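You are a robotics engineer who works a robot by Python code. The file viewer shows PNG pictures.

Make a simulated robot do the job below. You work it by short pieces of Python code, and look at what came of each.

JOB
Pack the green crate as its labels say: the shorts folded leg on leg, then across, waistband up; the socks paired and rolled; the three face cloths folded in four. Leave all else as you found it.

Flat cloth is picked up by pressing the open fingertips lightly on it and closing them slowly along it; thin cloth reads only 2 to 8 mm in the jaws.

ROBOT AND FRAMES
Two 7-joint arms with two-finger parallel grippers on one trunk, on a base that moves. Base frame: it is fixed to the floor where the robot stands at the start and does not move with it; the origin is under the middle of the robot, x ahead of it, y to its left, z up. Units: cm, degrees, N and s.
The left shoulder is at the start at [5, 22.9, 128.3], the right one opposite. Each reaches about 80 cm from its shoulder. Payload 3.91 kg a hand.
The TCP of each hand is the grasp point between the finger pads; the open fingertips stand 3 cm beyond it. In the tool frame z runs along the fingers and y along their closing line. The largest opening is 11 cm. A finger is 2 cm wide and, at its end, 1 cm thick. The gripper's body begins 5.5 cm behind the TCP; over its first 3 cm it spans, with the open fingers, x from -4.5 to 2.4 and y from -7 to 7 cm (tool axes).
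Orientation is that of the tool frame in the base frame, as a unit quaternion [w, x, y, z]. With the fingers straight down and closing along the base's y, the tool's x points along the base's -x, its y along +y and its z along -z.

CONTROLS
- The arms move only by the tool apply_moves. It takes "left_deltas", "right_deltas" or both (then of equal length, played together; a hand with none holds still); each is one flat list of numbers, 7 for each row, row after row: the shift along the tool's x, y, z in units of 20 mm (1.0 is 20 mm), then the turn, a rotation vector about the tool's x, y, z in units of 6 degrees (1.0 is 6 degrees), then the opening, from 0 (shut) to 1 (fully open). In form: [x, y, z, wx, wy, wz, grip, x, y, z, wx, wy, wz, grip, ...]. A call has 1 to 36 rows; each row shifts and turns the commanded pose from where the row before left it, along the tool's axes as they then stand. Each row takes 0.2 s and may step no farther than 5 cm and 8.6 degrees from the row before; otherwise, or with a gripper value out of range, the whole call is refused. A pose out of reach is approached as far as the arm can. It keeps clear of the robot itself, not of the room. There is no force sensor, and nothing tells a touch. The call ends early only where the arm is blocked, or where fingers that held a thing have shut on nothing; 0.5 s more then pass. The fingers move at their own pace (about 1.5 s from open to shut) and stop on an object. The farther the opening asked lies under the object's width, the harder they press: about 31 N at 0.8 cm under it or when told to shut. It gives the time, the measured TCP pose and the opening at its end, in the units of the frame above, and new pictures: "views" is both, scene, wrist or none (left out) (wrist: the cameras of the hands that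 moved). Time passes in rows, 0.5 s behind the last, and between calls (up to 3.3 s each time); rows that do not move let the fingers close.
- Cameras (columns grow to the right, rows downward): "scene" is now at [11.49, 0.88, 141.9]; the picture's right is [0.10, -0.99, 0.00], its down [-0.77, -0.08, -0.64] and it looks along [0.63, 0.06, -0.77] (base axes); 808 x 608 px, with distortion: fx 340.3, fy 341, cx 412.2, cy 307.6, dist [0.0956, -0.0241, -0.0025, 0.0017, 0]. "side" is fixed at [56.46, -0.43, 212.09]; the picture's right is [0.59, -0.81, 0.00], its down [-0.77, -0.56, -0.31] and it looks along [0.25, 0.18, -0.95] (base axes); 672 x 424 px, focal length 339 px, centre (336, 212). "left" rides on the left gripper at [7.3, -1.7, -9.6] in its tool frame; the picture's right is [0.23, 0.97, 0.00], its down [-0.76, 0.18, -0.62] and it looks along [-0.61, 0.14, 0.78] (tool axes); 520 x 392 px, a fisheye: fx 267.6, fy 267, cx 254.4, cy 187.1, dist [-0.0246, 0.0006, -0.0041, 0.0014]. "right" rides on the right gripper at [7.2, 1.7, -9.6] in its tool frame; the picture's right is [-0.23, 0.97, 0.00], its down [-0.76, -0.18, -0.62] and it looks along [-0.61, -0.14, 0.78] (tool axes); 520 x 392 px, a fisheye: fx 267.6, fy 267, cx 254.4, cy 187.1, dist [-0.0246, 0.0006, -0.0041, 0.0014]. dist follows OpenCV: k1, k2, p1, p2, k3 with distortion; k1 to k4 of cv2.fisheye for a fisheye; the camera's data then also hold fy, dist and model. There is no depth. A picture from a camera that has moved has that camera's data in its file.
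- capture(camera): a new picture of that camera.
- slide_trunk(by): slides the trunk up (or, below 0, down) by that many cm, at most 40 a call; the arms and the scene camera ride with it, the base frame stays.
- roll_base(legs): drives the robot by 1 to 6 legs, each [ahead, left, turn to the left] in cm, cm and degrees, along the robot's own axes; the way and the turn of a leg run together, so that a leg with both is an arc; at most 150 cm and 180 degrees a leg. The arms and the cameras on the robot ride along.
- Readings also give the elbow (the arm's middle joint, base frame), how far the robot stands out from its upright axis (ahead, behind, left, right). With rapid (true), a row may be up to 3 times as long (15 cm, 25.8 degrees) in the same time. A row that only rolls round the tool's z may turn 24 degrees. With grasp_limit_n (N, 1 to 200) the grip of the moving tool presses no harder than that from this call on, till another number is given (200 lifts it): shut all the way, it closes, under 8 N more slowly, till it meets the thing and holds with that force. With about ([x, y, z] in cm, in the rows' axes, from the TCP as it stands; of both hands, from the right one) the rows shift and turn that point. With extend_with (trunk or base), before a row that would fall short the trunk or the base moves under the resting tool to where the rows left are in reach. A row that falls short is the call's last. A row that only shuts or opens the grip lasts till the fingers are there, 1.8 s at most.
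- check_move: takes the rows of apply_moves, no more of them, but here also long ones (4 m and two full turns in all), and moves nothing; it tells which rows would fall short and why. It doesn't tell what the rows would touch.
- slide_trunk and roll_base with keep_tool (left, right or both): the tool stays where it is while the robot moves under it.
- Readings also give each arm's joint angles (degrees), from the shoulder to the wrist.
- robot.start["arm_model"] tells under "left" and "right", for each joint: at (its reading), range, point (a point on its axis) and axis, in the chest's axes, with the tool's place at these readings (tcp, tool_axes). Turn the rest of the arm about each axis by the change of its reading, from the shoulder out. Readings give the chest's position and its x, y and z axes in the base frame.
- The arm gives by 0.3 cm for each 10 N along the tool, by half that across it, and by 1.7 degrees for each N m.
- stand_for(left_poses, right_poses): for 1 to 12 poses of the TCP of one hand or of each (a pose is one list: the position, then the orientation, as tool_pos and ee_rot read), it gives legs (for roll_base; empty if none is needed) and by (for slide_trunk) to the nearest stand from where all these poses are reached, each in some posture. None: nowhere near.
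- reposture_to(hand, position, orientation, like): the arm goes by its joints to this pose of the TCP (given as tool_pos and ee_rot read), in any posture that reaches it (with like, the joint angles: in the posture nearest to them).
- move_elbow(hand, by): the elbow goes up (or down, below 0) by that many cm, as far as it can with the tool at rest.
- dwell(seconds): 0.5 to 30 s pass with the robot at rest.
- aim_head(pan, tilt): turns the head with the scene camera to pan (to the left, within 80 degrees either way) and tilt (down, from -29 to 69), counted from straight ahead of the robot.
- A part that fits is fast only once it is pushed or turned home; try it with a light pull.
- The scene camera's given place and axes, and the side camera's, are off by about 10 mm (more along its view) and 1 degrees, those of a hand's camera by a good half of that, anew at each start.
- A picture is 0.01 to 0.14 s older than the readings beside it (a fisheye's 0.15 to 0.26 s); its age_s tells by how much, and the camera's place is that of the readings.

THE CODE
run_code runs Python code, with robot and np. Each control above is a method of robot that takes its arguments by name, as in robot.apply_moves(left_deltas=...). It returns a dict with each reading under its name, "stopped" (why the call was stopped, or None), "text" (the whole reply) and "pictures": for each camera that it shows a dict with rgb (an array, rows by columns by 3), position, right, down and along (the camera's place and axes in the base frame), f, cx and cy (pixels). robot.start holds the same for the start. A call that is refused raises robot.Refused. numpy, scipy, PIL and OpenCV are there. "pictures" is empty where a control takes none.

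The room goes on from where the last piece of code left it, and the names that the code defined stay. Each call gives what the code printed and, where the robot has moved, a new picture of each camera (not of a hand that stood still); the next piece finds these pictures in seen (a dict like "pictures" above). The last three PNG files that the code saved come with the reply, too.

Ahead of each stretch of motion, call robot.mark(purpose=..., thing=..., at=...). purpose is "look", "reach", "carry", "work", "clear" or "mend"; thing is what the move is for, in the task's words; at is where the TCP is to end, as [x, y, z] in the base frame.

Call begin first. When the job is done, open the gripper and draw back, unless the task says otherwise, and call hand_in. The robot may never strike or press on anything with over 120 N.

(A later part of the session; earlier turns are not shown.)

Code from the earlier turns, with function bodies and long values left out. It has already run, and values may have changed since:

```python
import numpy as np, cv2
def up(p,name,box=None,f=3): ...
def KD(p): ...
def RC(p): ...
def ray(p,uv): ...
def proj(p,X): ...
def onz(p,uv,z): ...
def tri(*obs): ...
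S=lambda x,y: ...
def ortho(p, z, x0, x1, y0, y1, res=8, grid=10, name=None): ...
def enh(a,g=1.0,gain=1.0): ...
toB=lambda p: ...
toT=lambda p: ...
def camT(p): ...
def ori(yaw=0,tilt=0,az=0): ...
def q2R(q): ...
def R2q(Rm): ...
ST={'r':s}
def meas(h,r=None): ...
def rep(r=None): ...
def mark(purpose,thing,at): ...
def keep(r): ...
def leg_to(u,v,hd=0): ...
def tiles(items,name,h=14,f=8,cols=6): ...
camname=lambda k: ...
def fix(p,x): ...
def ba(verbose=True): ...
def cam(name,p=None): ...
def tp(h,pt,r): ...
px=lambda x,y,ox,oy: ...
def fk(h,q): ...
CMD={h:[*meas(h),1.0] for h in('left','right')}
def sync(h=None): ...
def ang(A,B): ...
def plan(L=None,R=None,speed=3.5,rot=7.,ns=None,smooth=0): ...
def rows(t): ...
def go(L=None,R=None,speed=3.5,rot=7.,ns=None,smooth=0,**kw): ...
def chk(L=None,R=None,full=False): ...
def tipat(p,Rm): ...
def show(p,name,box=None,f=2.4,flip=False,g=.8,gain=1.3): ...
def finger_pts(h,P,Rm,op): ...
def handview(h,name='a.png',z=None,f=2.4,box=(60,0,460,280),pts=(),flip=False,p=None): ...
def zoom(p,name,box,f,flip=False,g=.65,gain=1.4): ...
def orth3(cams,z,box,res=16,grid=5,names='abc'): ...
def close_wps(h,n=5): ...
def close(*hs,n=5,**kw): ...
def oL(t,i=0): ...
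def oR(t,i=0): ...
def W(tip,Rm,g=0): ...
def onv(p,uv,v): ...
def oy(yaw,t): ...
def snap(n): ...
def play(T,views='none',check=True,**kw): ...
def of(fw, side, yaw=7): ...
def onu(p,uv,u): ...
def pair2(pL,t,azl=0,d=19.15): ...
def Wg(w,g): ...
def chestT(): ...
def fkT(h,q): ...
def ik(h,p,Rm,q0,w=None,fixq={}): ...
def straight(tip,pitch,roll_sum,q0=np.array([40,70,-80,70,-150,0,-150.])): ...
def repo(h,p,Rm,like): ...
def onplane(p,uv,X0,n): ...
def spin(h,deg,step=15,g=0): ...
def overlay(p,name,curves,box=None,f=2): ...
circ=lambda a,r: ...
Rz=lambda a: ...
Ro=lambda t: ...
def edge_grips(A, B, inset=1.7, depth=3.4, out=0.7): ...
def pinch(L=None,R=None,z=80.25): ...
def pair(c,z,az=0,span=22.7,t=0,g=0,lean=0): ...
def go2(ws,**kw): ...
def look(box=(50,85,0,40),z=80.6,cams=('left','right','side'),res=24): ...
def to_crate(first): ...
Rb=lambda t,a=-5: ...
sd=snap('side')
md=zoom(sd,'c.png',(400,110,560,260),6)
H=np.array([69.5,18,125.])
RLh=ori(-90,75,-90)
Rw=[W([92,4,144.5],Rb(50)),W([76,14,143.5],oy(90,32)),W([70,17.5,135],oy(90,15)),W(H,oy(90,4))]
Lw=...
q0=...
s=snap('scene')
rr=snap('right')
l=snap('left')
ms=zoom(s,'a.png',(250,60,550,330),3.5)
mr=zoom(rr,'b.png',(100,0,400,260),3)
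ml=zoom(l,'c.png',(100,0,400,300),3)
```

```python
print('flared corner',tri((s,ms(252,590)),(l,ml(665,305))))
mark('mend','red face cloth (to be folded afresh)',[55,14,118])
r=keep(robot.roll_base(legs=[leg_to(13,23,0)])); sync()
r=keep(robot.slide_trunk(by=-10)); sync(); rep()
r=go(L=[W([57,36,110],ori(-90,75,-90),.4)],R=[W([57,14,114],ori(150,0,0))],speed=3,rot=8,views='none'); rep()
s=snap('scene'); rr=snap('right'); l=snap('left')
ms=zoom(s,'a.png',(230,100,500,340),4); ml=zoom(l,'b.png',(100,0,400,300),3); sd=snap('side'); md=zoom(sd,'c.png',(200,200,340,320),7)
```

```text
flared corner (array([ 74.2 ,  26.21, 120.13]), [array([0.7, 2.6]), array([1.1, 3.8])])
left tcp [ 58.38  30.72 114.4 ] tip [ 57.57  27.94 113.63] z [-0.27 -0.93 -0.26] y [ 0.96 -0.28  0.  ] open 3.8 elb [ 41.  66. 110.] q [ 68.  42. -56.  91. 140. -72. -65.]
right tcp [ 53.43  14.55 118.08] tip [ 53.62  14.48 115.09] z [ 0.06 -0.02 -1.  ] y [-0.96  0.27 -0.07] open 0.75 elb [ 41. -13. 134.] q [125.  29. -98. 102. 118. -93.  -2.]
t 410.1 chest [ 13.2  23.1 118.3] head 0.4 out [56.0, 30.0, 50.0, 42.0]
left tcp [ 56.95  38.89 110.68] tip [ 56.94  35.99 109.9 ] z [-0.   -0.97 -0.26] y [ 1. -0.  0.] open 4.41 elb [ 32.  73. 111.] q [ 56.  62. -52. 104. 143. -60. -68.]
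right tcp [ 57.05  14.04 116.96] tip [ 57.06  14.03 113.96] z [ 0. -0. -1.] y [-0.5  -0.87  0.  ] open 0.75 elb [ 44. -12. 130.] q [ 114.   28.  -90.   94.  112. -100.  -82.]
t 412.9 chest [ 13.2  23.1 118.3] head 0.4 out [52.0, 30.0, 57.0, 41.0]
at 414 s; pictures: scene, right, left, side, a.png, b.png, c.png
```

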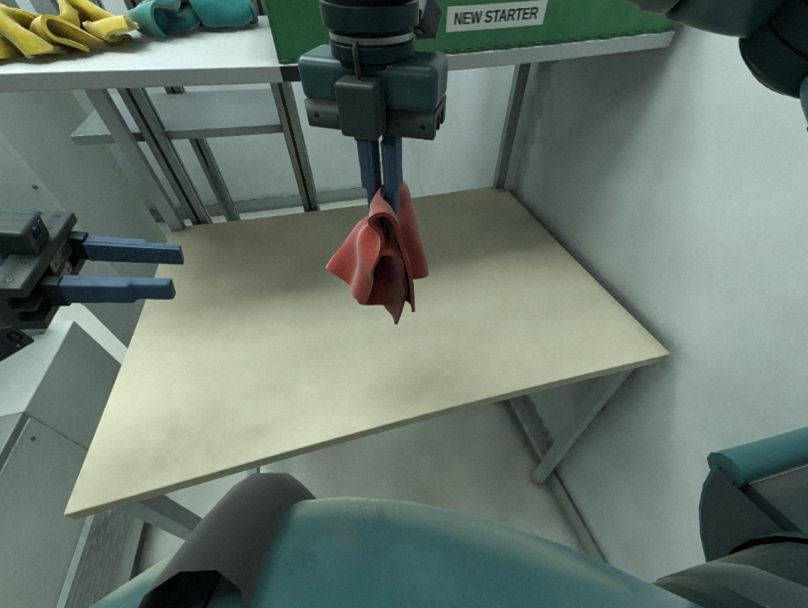

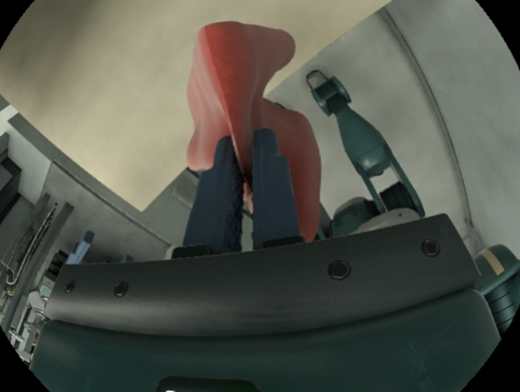

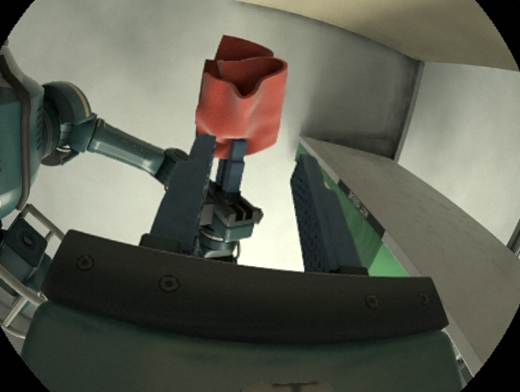

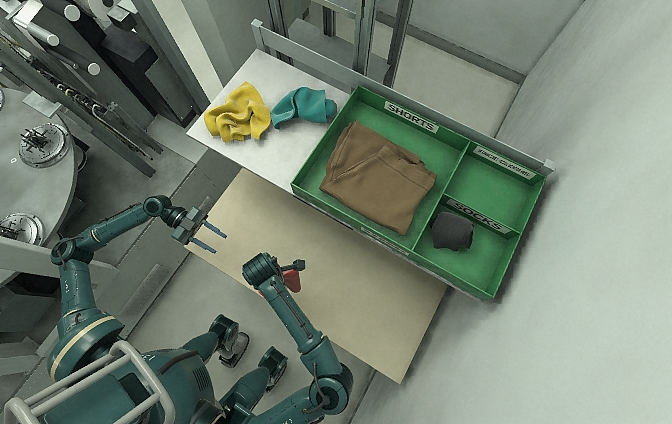

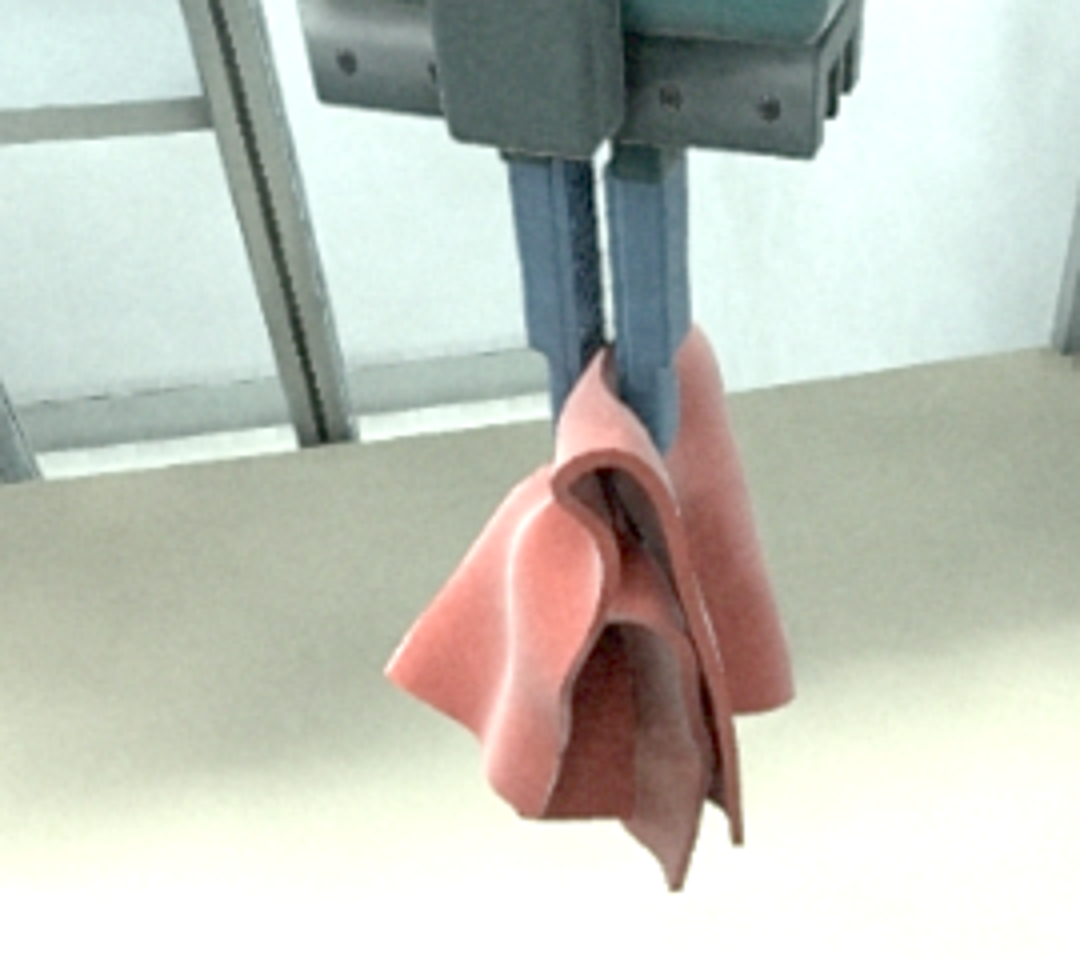

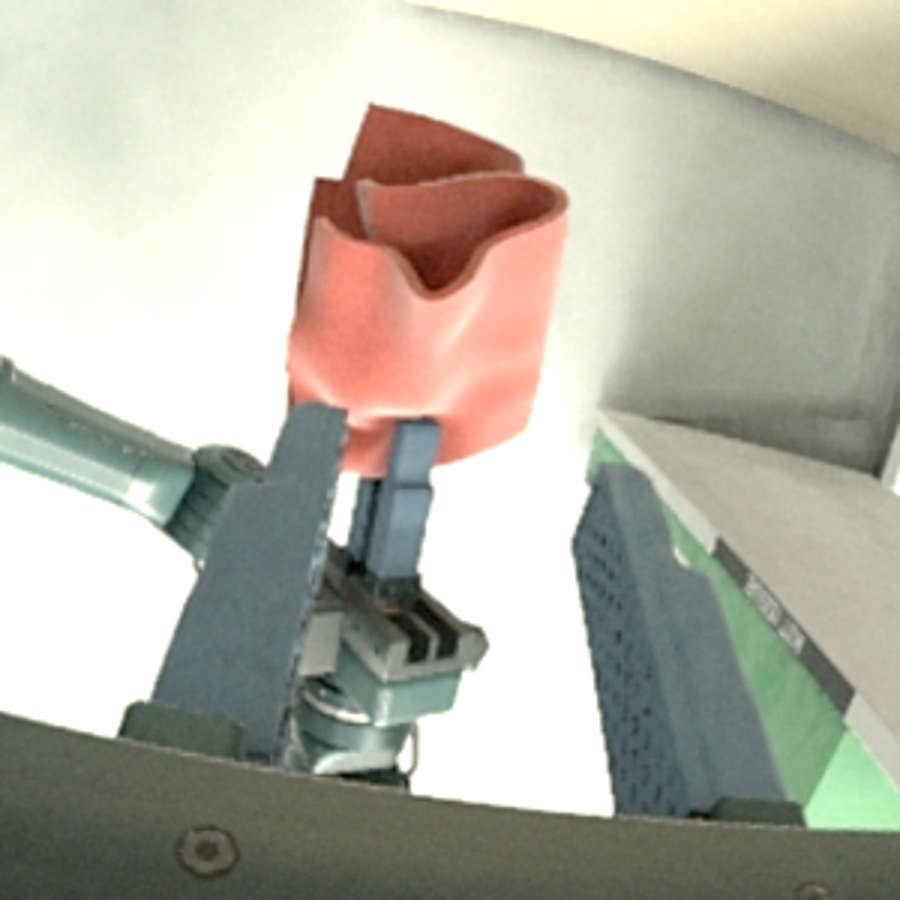

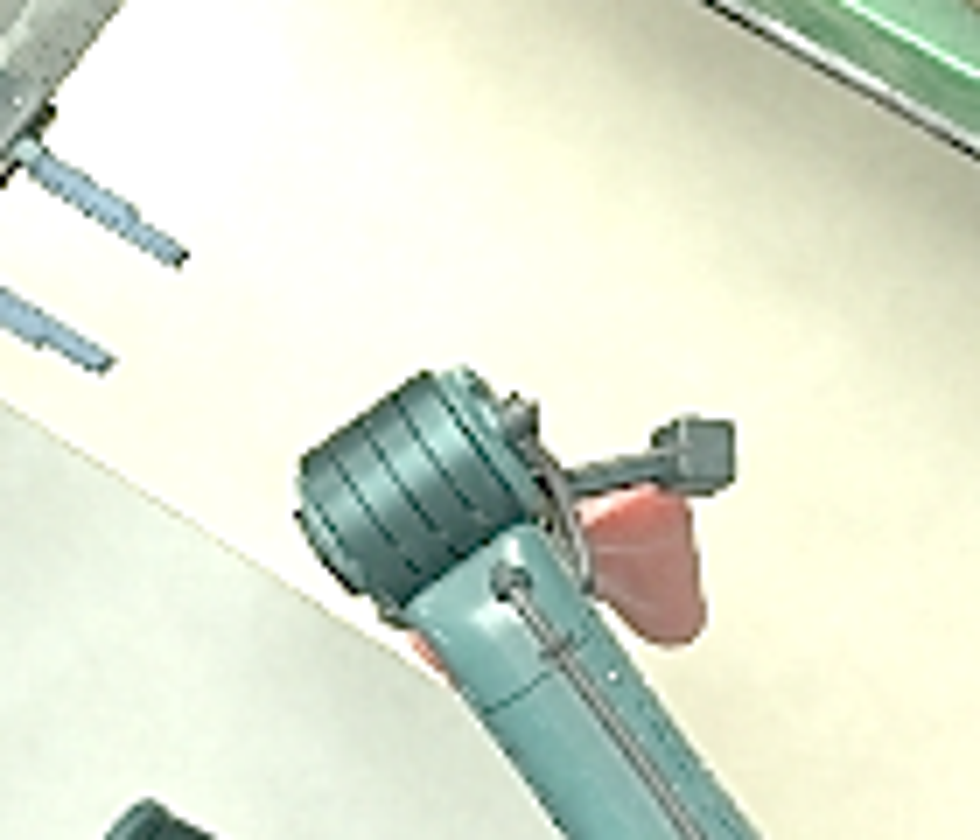

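```python
for nm,a,b in[('outer-left',(535,816),(322,218)),('inner-left',(630,820),(365,182)),('inner-right',(677,889),(372,105)),('outer-right',(738,843),(317,178)),('bulge',(388,673),(432,293)),('short edge 1',(487,765),(388,250))]:
    print(nm,tri((s,ms(*a)),(l,ml(*b))))
```

```text
outer-left (array([ 51.34,  18.14, 106.05]), [array([-0. , -0.4]), array([-0.2, -0.3])])
inner-left (array([ 52.41,  15.3 , 104.17]), [array([-0.1, -0.9]), array([-0.5, -0.7])])
inner-right (array([ 52.03,  14.04, 100.75]), [array([0., 1.]), array([0.5, 0.7])])
outer-right (array([ 50.17,  12.53, 104.37]), [array([0.1, 0.9]), array([0.4, 0.6])])
bulge (array([ 56.09,  21.38, 108.  ]), [array([0.1, 0.3]), array([0.1, 0.3])])
short edge 1 (array([ 53.87,  19.15, 106.51]), [array([-0.8, -3.9]), array([-2.1, -3.3])])
at 414 s; pictures: none, as the robot has not moved
```

```python
def rotz(P,c,a): return np.array([*c,0])+Rz(a)@(np.array(P,float)-[*c,0])
K=rotz([51.34,18.14,106.05],(57.05,14.03),-62); print(K)
azK=18-62; RK=ori(azK,108,azK); print(RK.round(2))
fK=RK[:,2]
pre=K-3.5*fK+[0,0,.7]
print(ik('left',tipat(pre,RK),RK,np.array(ST['r']['left_joint angles'])))
mark('reach','red face cloth (one corner)',tipat(K+3*fK,RK))
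r=go(L=[W(pre,RK,.23)],R=[(None,ori(88,0,0))],speed=2.5,rot=7,views='none'); rep()
s=snap('scene'); l=snap('left')
ms=zoom(s,'a.png',(250,150,470,350),5); ml=zoom(l,'b.png',(130,20,380,260),4)
```

```text
[ 58.    21.   106.05]
[[ 0.22  0.69  0.68]
 [-0.21  0.72 -0.66]
 [-0.95  0.    0.31]]
(array([  7.,  31., -43., 127., 114.,  10., -89.]), np.float64(0.0), np.float64(0.0), array([23., 61., 92.]))
left tcp [ 53.61  25.34 104.63] tip [ 55.67  23.37 105.57] z [ 0.69 -0.66  0.31] y [0.69 0.72 0.  ] open 2.49 elb [22. 60. 91.] q [  5.  29. -41. 127. 119.   8. -95.]
right tcp [ 56.99  14.01 116.94] tip [ 57.    14.01 113.94] z [ 0.  0. -1.] y [-1.    0.04 -0.  ] open 0.75 elb [ 43. -12. 132.] q [119.  28. -96.  94. 116. -96. -22.]
t 416.3 chest [ 13.2  23.1 118.3] head 0.4 out [50.0, 30.0, 44.0, 42.0]
at 417 s; pictures: scene, right, left, side, a.png, b.png
```

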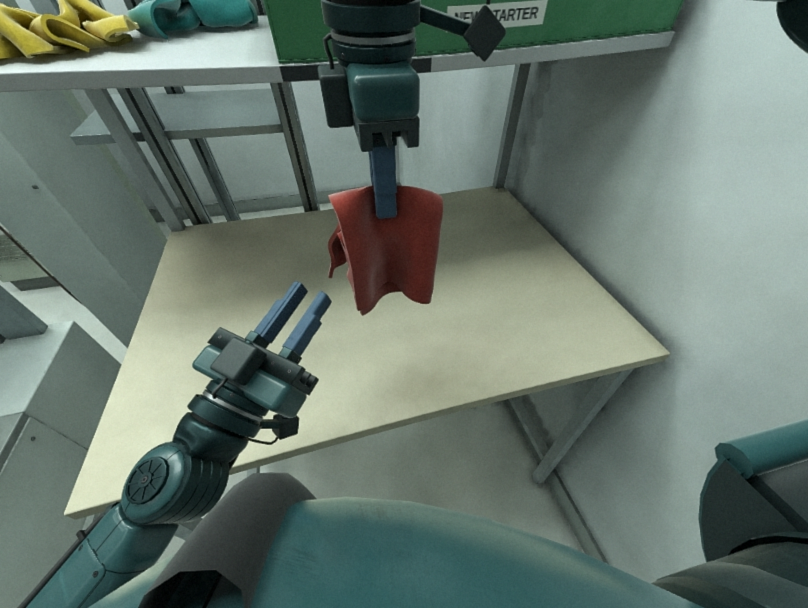

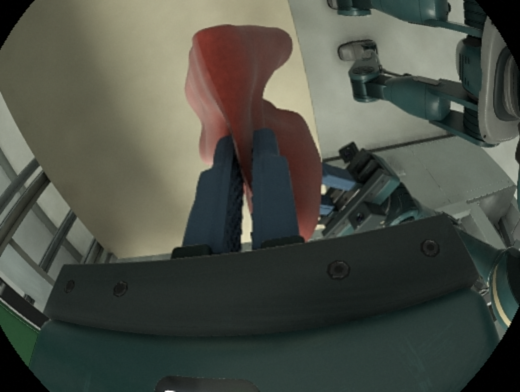

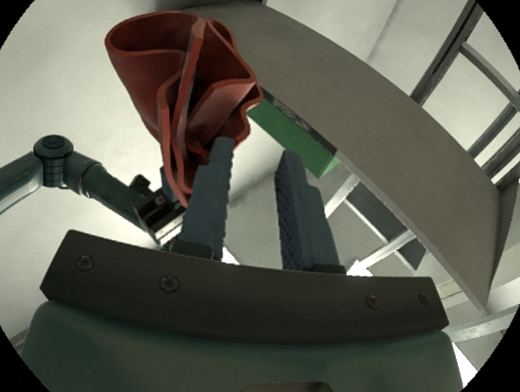

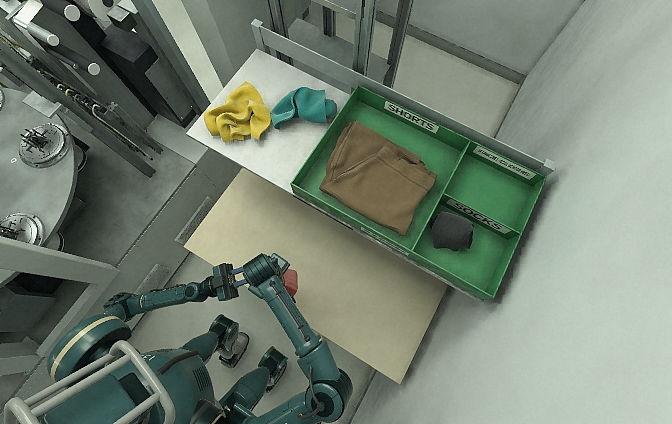

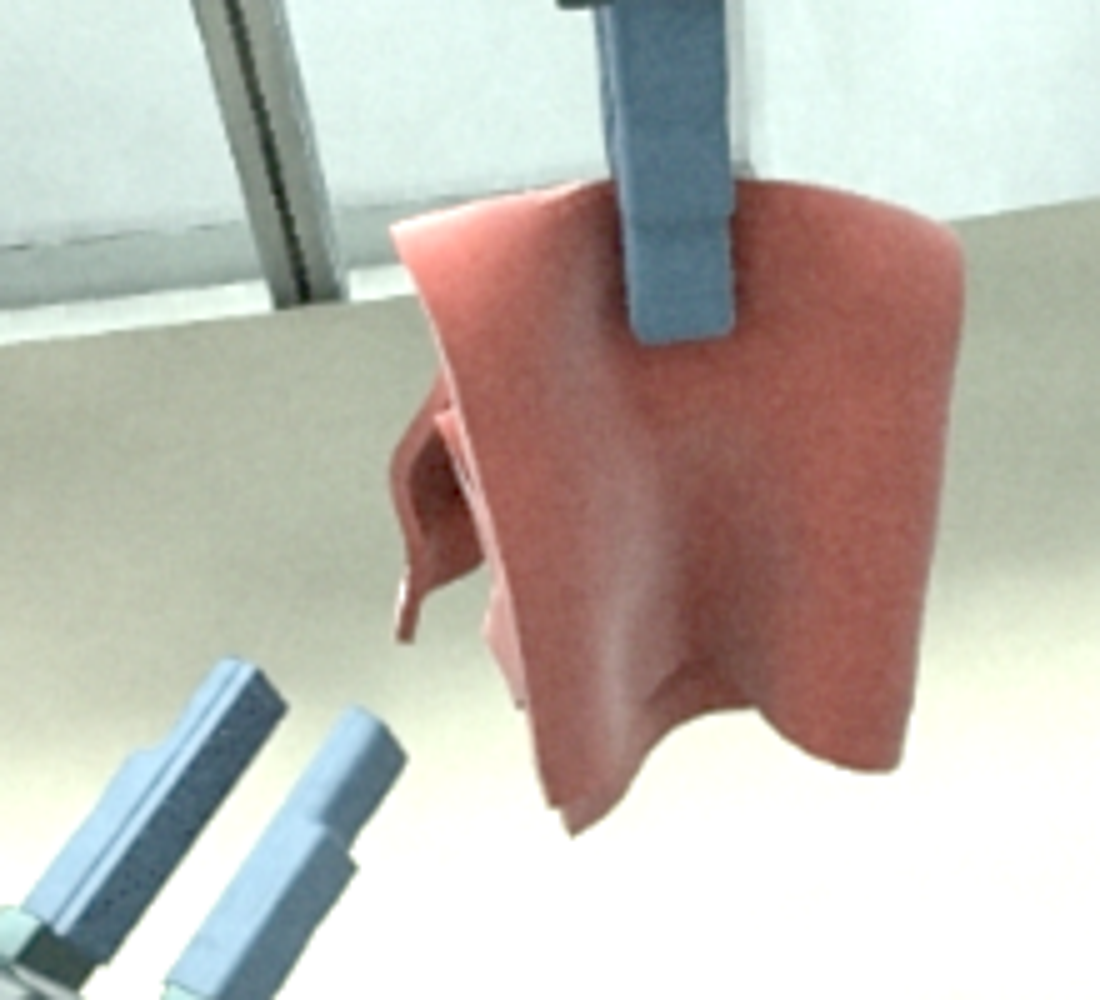

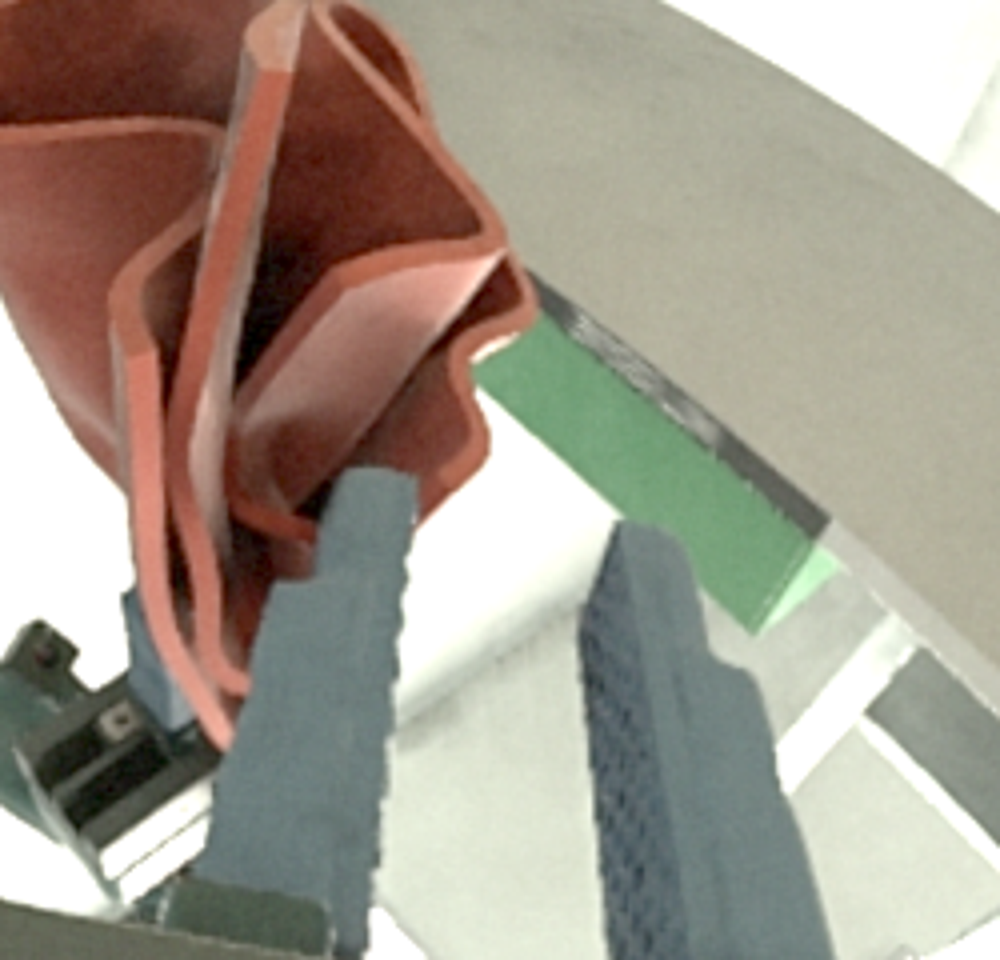

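```python
def intool(h,X):
    p,Rm=meas(h); return (Rm.T@(np.array(X)-p-3*Rm[:,2])).round(2)
for nm,a,b in[('c1',(405,640),(482,455)),('c2',(405,640),(460,355)),('c3',(405,640),(528,315)),('e1',(412,585),(460,355)),('e2',(412,585),(430,510)),('inner corner',(520,705),(335,280)),('inner2',(488,625),(495,245))]:
    X,e=tri((s,ms(*a)),(l,ml(*b))); print(nm,X,e,intool('left',X))
```

```text
c1 [ 56.91  21.41 105.93] [array([-1.6, -0.4]), array([-2.2, -2.2])] [ 0.35 -0.56  2.25]
c2 [ 57.36  20.86 105.15] [array([3.7, 1.4]), array([5.5, 5.5])] [ 1.31 -0.65  2.68]
c3 [ 58.28  21.02 104.48] [array([2.6, 0.9]), array([3.9, 3.9])] [2.13 0.1  3.  ]
e1 [ 58.17  20.31 106.06] [array([4.8, 1.8]), array([6.5, 6.6])] [ 0.75 -0.48  3.88]
e2 [ 56.72  20.9  107.66] [array([-1.1, -0.3]), array([-1.4, -1.4])] [-1.23 -1.05  3.  ]
inner corner [ 55.89  18.88 104.06] [array([-0.5, -0.2]), array([-0.9, -0.7])] [ 2.43 -3.1   2.63]
inner2 [ 58.86  19.2  104.24] [array([-0.,  0.]), array([-0., -0.])] [ 2.87 -0.82  4.52]
at 417 s; pictures: none, as the robot has not moved
```

```python
def rel(h,d): return CMD[h][0]+CMD[h][1]@np.array(d,float)
r=go(L=[(rel('left',[-.2,-.6,1.8]),None,.2),(rel('left',[-.3,-.65,4.6]),None,.2),(None,None,0)],speed=[1.2,1,1],views='none'); rep()
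s=snap('scene'); l=snap('left')
ms=zoom(s,'a.png',(250,150,470,350),5); ml=zoom(l,'b.png',(130,20,380,260),4)
```

```text
left tcp [ 56.16  21.86 106.36] tip [ 58.22  19.89 107.28] z [ 0.69 -0.66  0.31] y [0.69 0.72 0.  ] open 0.29 elb [28. 59. 92.] q [ 19.  28. -51. 122. 126.  17. -98.]
right tcp [ 56.99  14.   116.95] tip [ 57.    14.   113.95] z [ 0.  0. -1.] y [-1.    0.04 -0.  ] open 0.75 elb [ 43. -12. 132.] q [119.  28. -96.  94. 116. -96. -22.]
t 419.2 chest [ 13.2  23.1 118.3] head 0.4 out [50.0, 30.0, 43.0, 42.0]
at 420 s; pictures: scene, left, side, a.png, b.png
```

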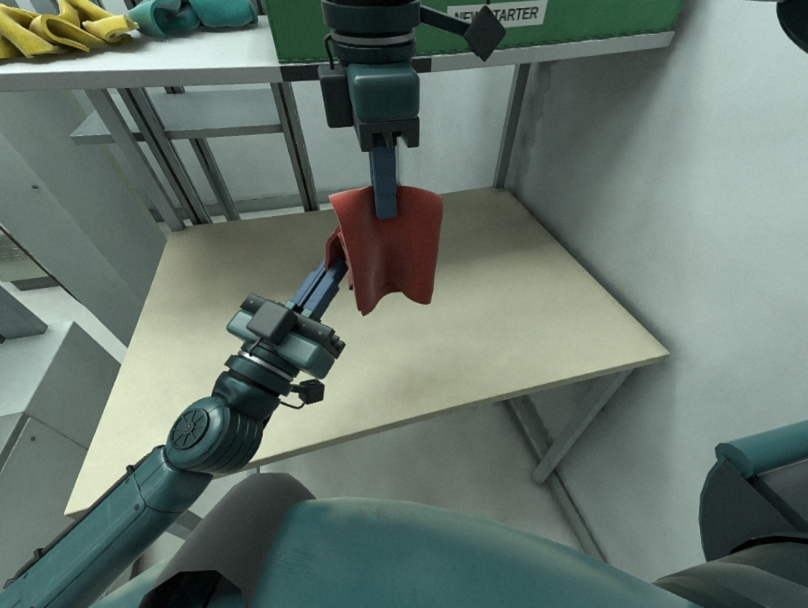

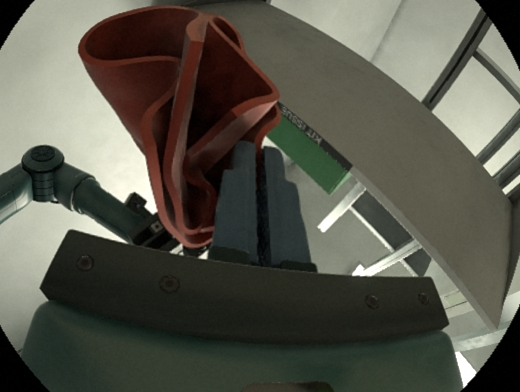

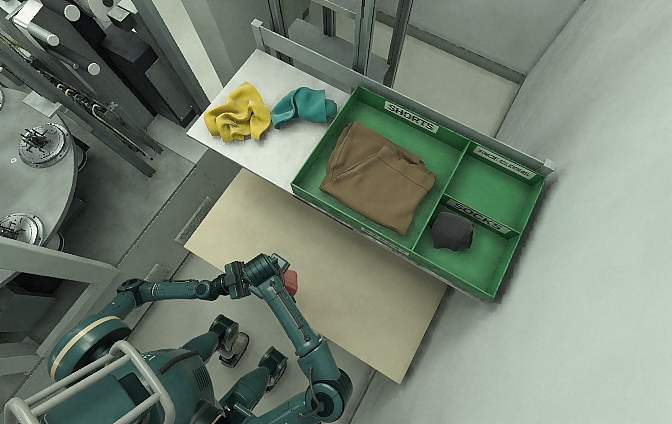

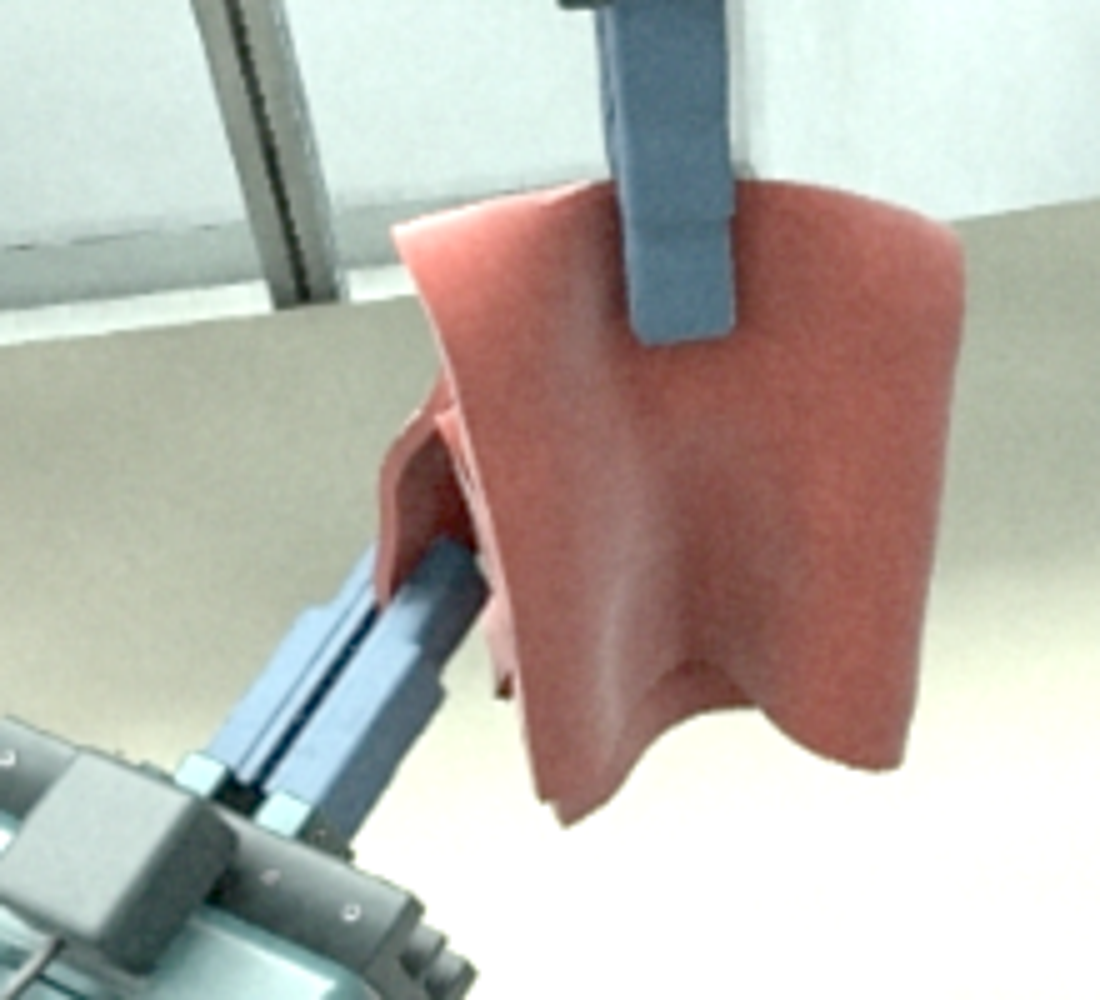

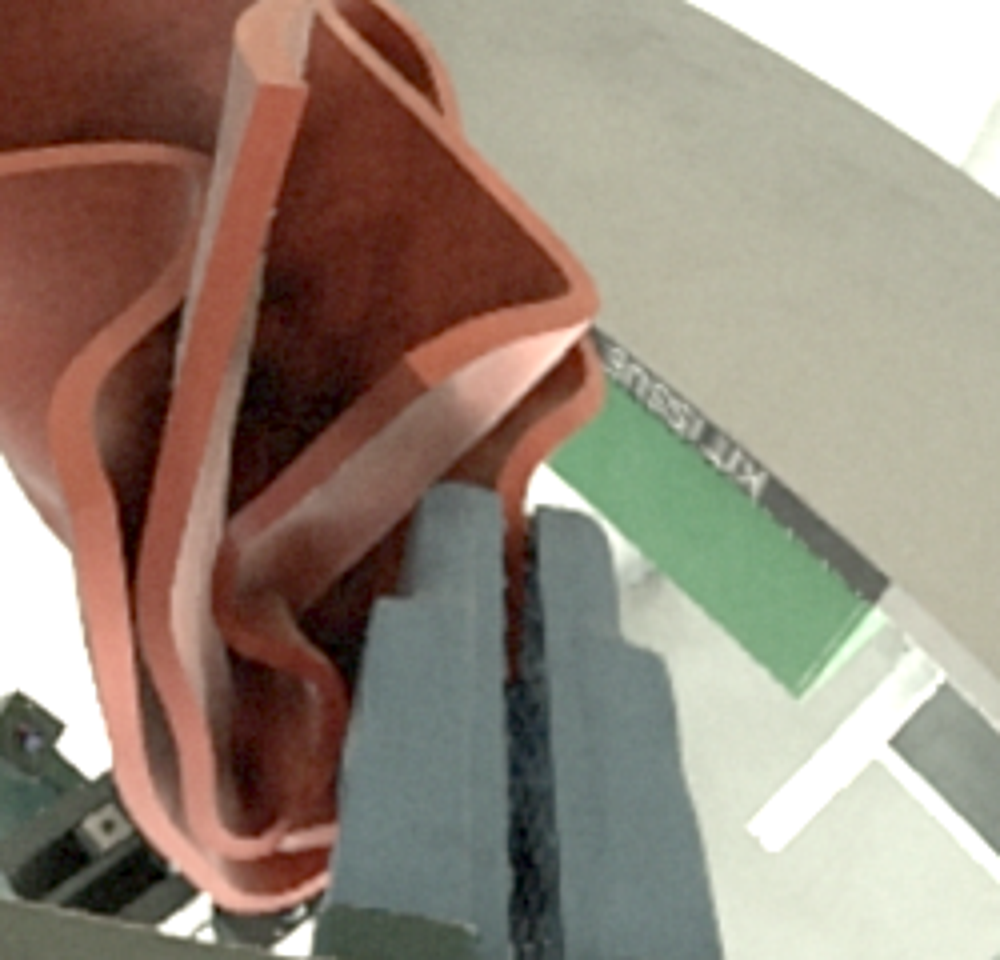

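```python
mark('work','red face cloth (hang it from one corner)',[60,28,126])
RRh=ori(90,85,90)
Lw=[None,W([58.5,22,108],ori(-55,95,-55)),W([59.5,25,116],ori(-75,55,-75)),W([60,27,123],ori(-90,20,-90))]
Rw=[(None,None,.35),W([57,11,119],ori(88,10,90),.4),W([58,5,112],ori(90,50,90),.4),W([60,8,101],RRh,.4)]
q0=np.array(ST['r']['right_joint angles'])
for w in Rw[1:]:
    o=ik('right',np.array(w[0],float),w[1],q0); q0=o[0]; print(o)
r=go(L=Lw,R=Rw,speed=3,rot=8,views='none'); rep()
s=snap('scene'); rr=snap('right'); l=snap('left')
ms=zoom(s,'a.png',(180,100,480,420),3.2); mr=zoom(rr,'b.png',(60,0,460,300),2.6); ml=zoom(l,'c.png',(130,0,380,240),3.5)
```

```text
(array([121.,  37., -91.,  92., 121., -97., -28.]), np.float64(0.0), np.float64(0.0), array([ 41., -17., 132.]))
(array([100.,  66., -88., 100., 137., -71., -58.]), np.float64(0.0), np.float64(0.0), array([ 33., -27., 121.]))
(array([  56.,   60.,  -71.,   88.,  164.,  -62., -100.]), np.float64(0.0), np.float64(0.0), array([ 33., -26., 109.]))
left tcp [ 60.03  28.08 125.75] tip [ 60.03  27.06 122.93] z [ 0.   -0.34 -0.94] y [1. 0. 0.] open 0.29 elb [ 40.  56. 138.] q [ 134.   22. -111.   77.  143.  -82.  -40.]
right tcp [ 60.01   5.05 101.24] tip [ 60.01   8.04 100.98] z [ 0.    1.   -0.09] y [-1.  0. -0.] open 4.38 elb [ 33. -25. 109.] q [ 53.  59. -67.  88. 162. -63. -99.]
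t 424.0 chest [ 13.2  23.1 118.4] head 0.4 out [53.0, 30.0, 40.0, 55.0]
at 424 s; pictures: scene, right, left, side, a.png, b.png, c.png
```

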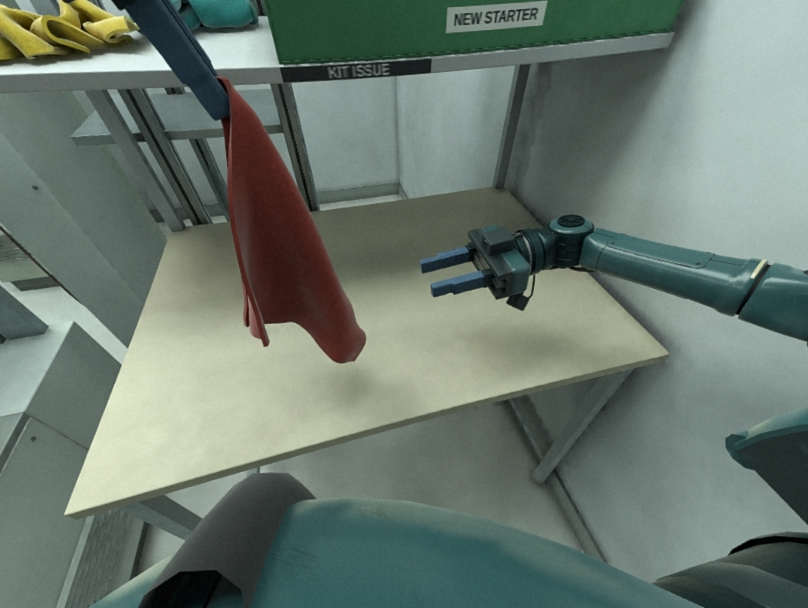

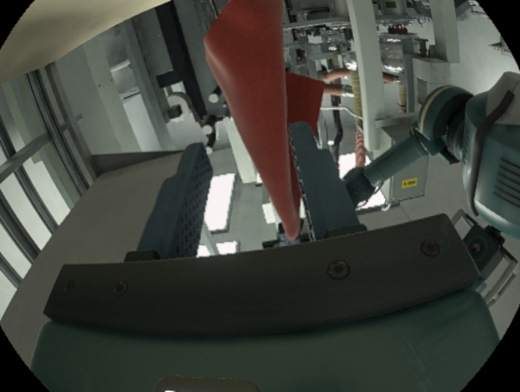

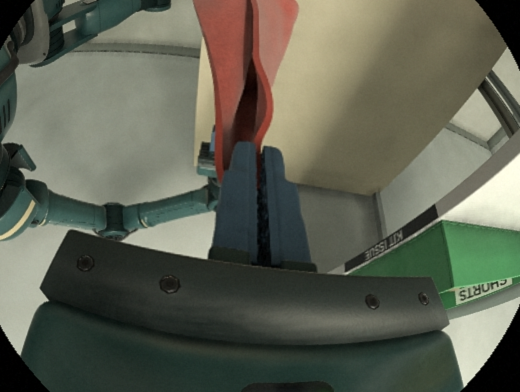

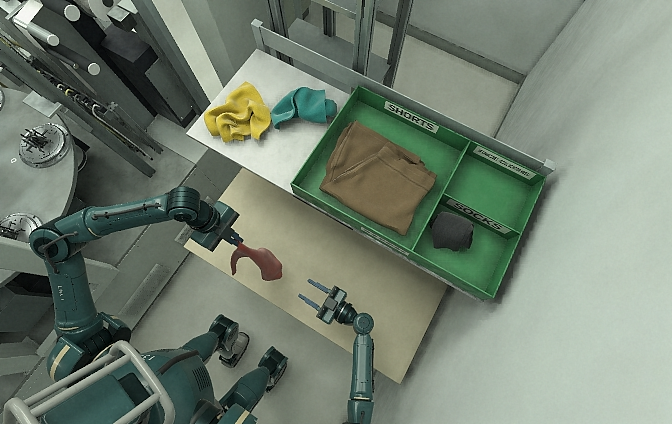

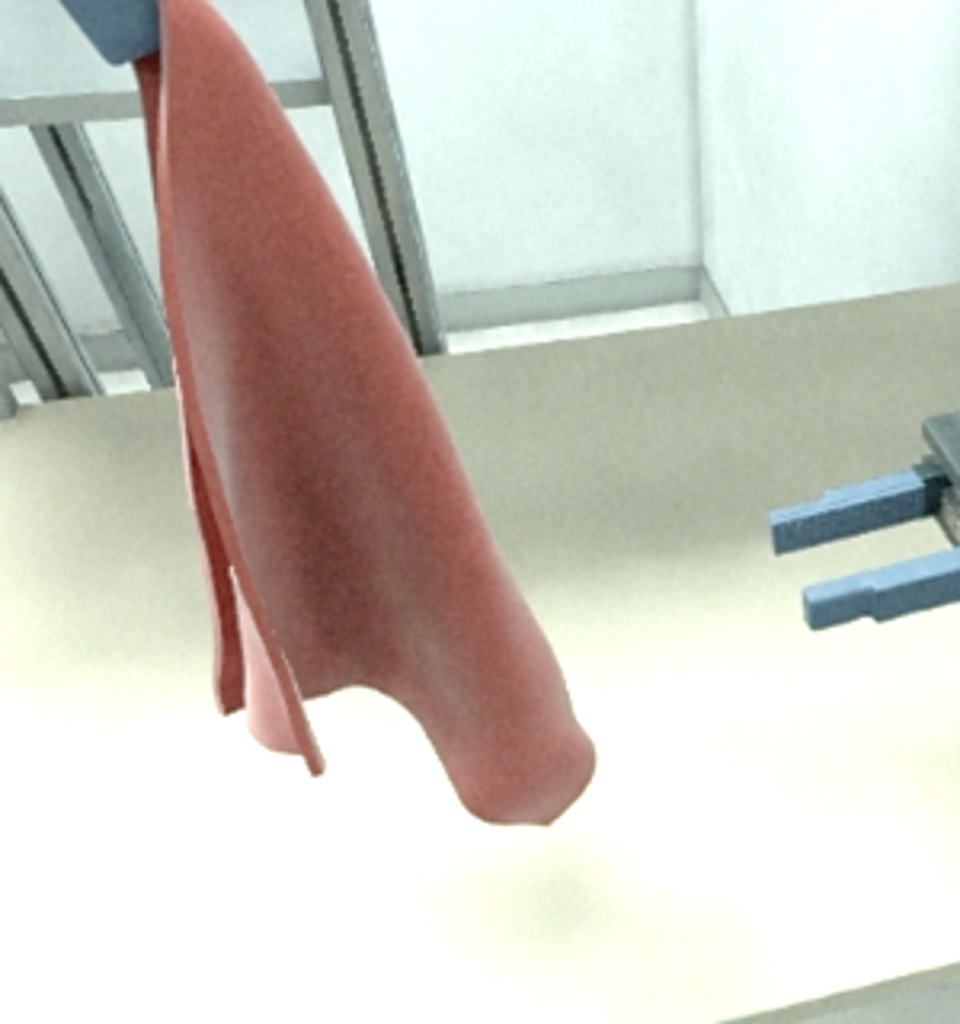

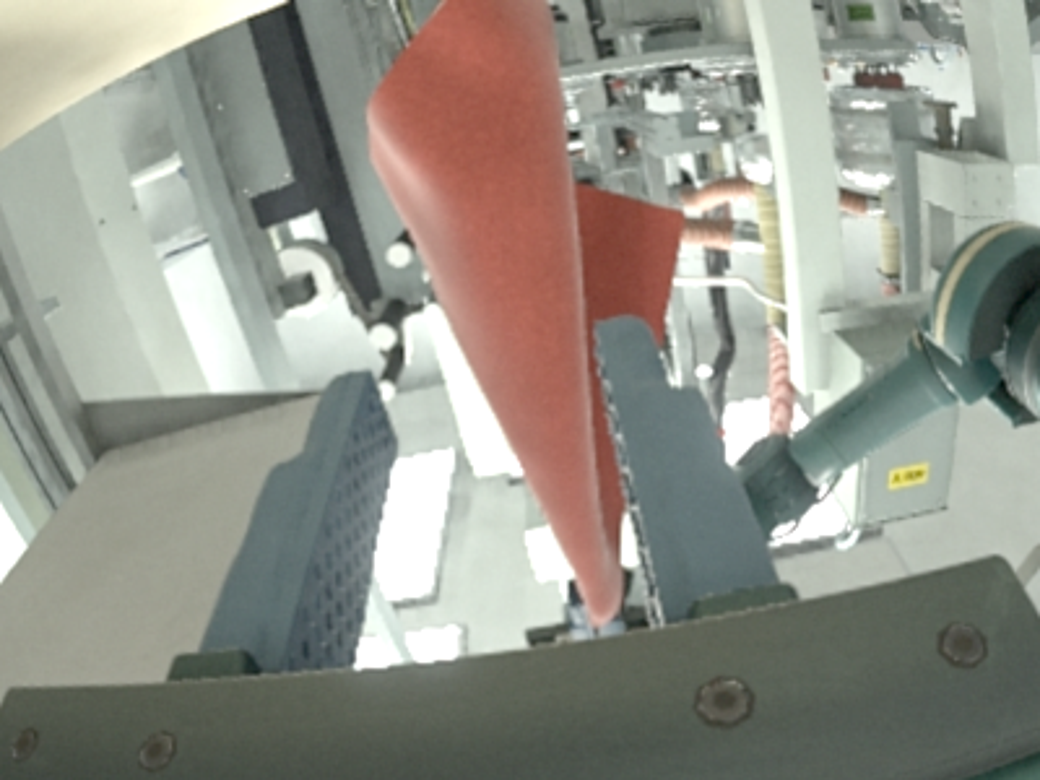

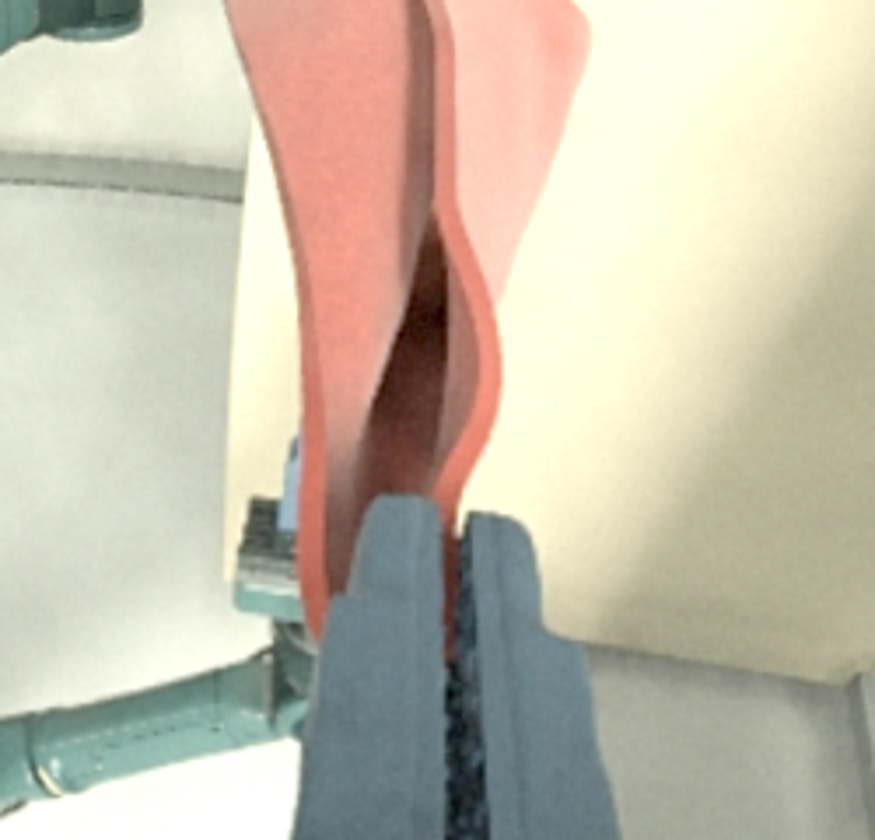

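```python
K0,e=tri((s,ms(318,773)),(rr,mr(683,212))); print(K0,e)
tipL=CMD['left'][0]+3*CMD['left'][1][:,2]; newL=np.array([60,24,123.])
K=rotz(K0,tipL[:2],58)+(newL-tipL); print(K)
RK=ori(58,92,58); pre=K-5*RK[:,2]+[0,0,1]
print(ik('right',tipat(pre,RK),RK,np.array(ST['r']['right_joint angles'])))
mark('reach','red face cloth (second corner)',tipat(K+3*RK[:,2],RK))
r=go(L=[W(newL,Rz(58)@CMD['left'][1])],R=[W(pre,RK,.35)],speed=2.5,rot=6,views='none'); rep()
s=snap('scene'); rr=snap('right')
ms=zoom(s,'a.png',(220,220,460,420),4.5); mr=zoom(rr,'b.png',(100,0,400,260),3.4)
```

```text
[ 51.6   28.1  102.76] [array([-0.4, -2.3]), array([ 1.3, -1.6])]
[ 54.62  17.46 102.76]
(array([  -1.,   65.,  -27.,  134.,  164.,   -8., -111.]), np.float64(0.0), np.float64(0.0), array([ 20., -27., 105.]))
left tcp [ 59.17  24.48 125.73] tip [ 60.04  23.96 122.91] z [ 0.29 -0.18 -0.94] y [0.53 0.85 0.  ] open 0.26 elb [ 36.  52. 143.] q [ 146.   14. -119.   86.  136.  -70.   26.]
right tcp [ 50.44  10.69 103.46] tip [ 52.04  13.23 103.57] z [0.53 0.85 0.04] y [-0.85  0.53 -0.  ] open 3.77 elb [ 20. -27. 104.] q [  -1.   65.  -27.  134.  162.   -8. -110.]
t 427.1 chest [ 13.2  23.1 118.4] head 0.4 out [50.0, 30.0, 35.0, 58.0]
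at 427 s; pictures: scene, right, left, side, a.png, b.png
```

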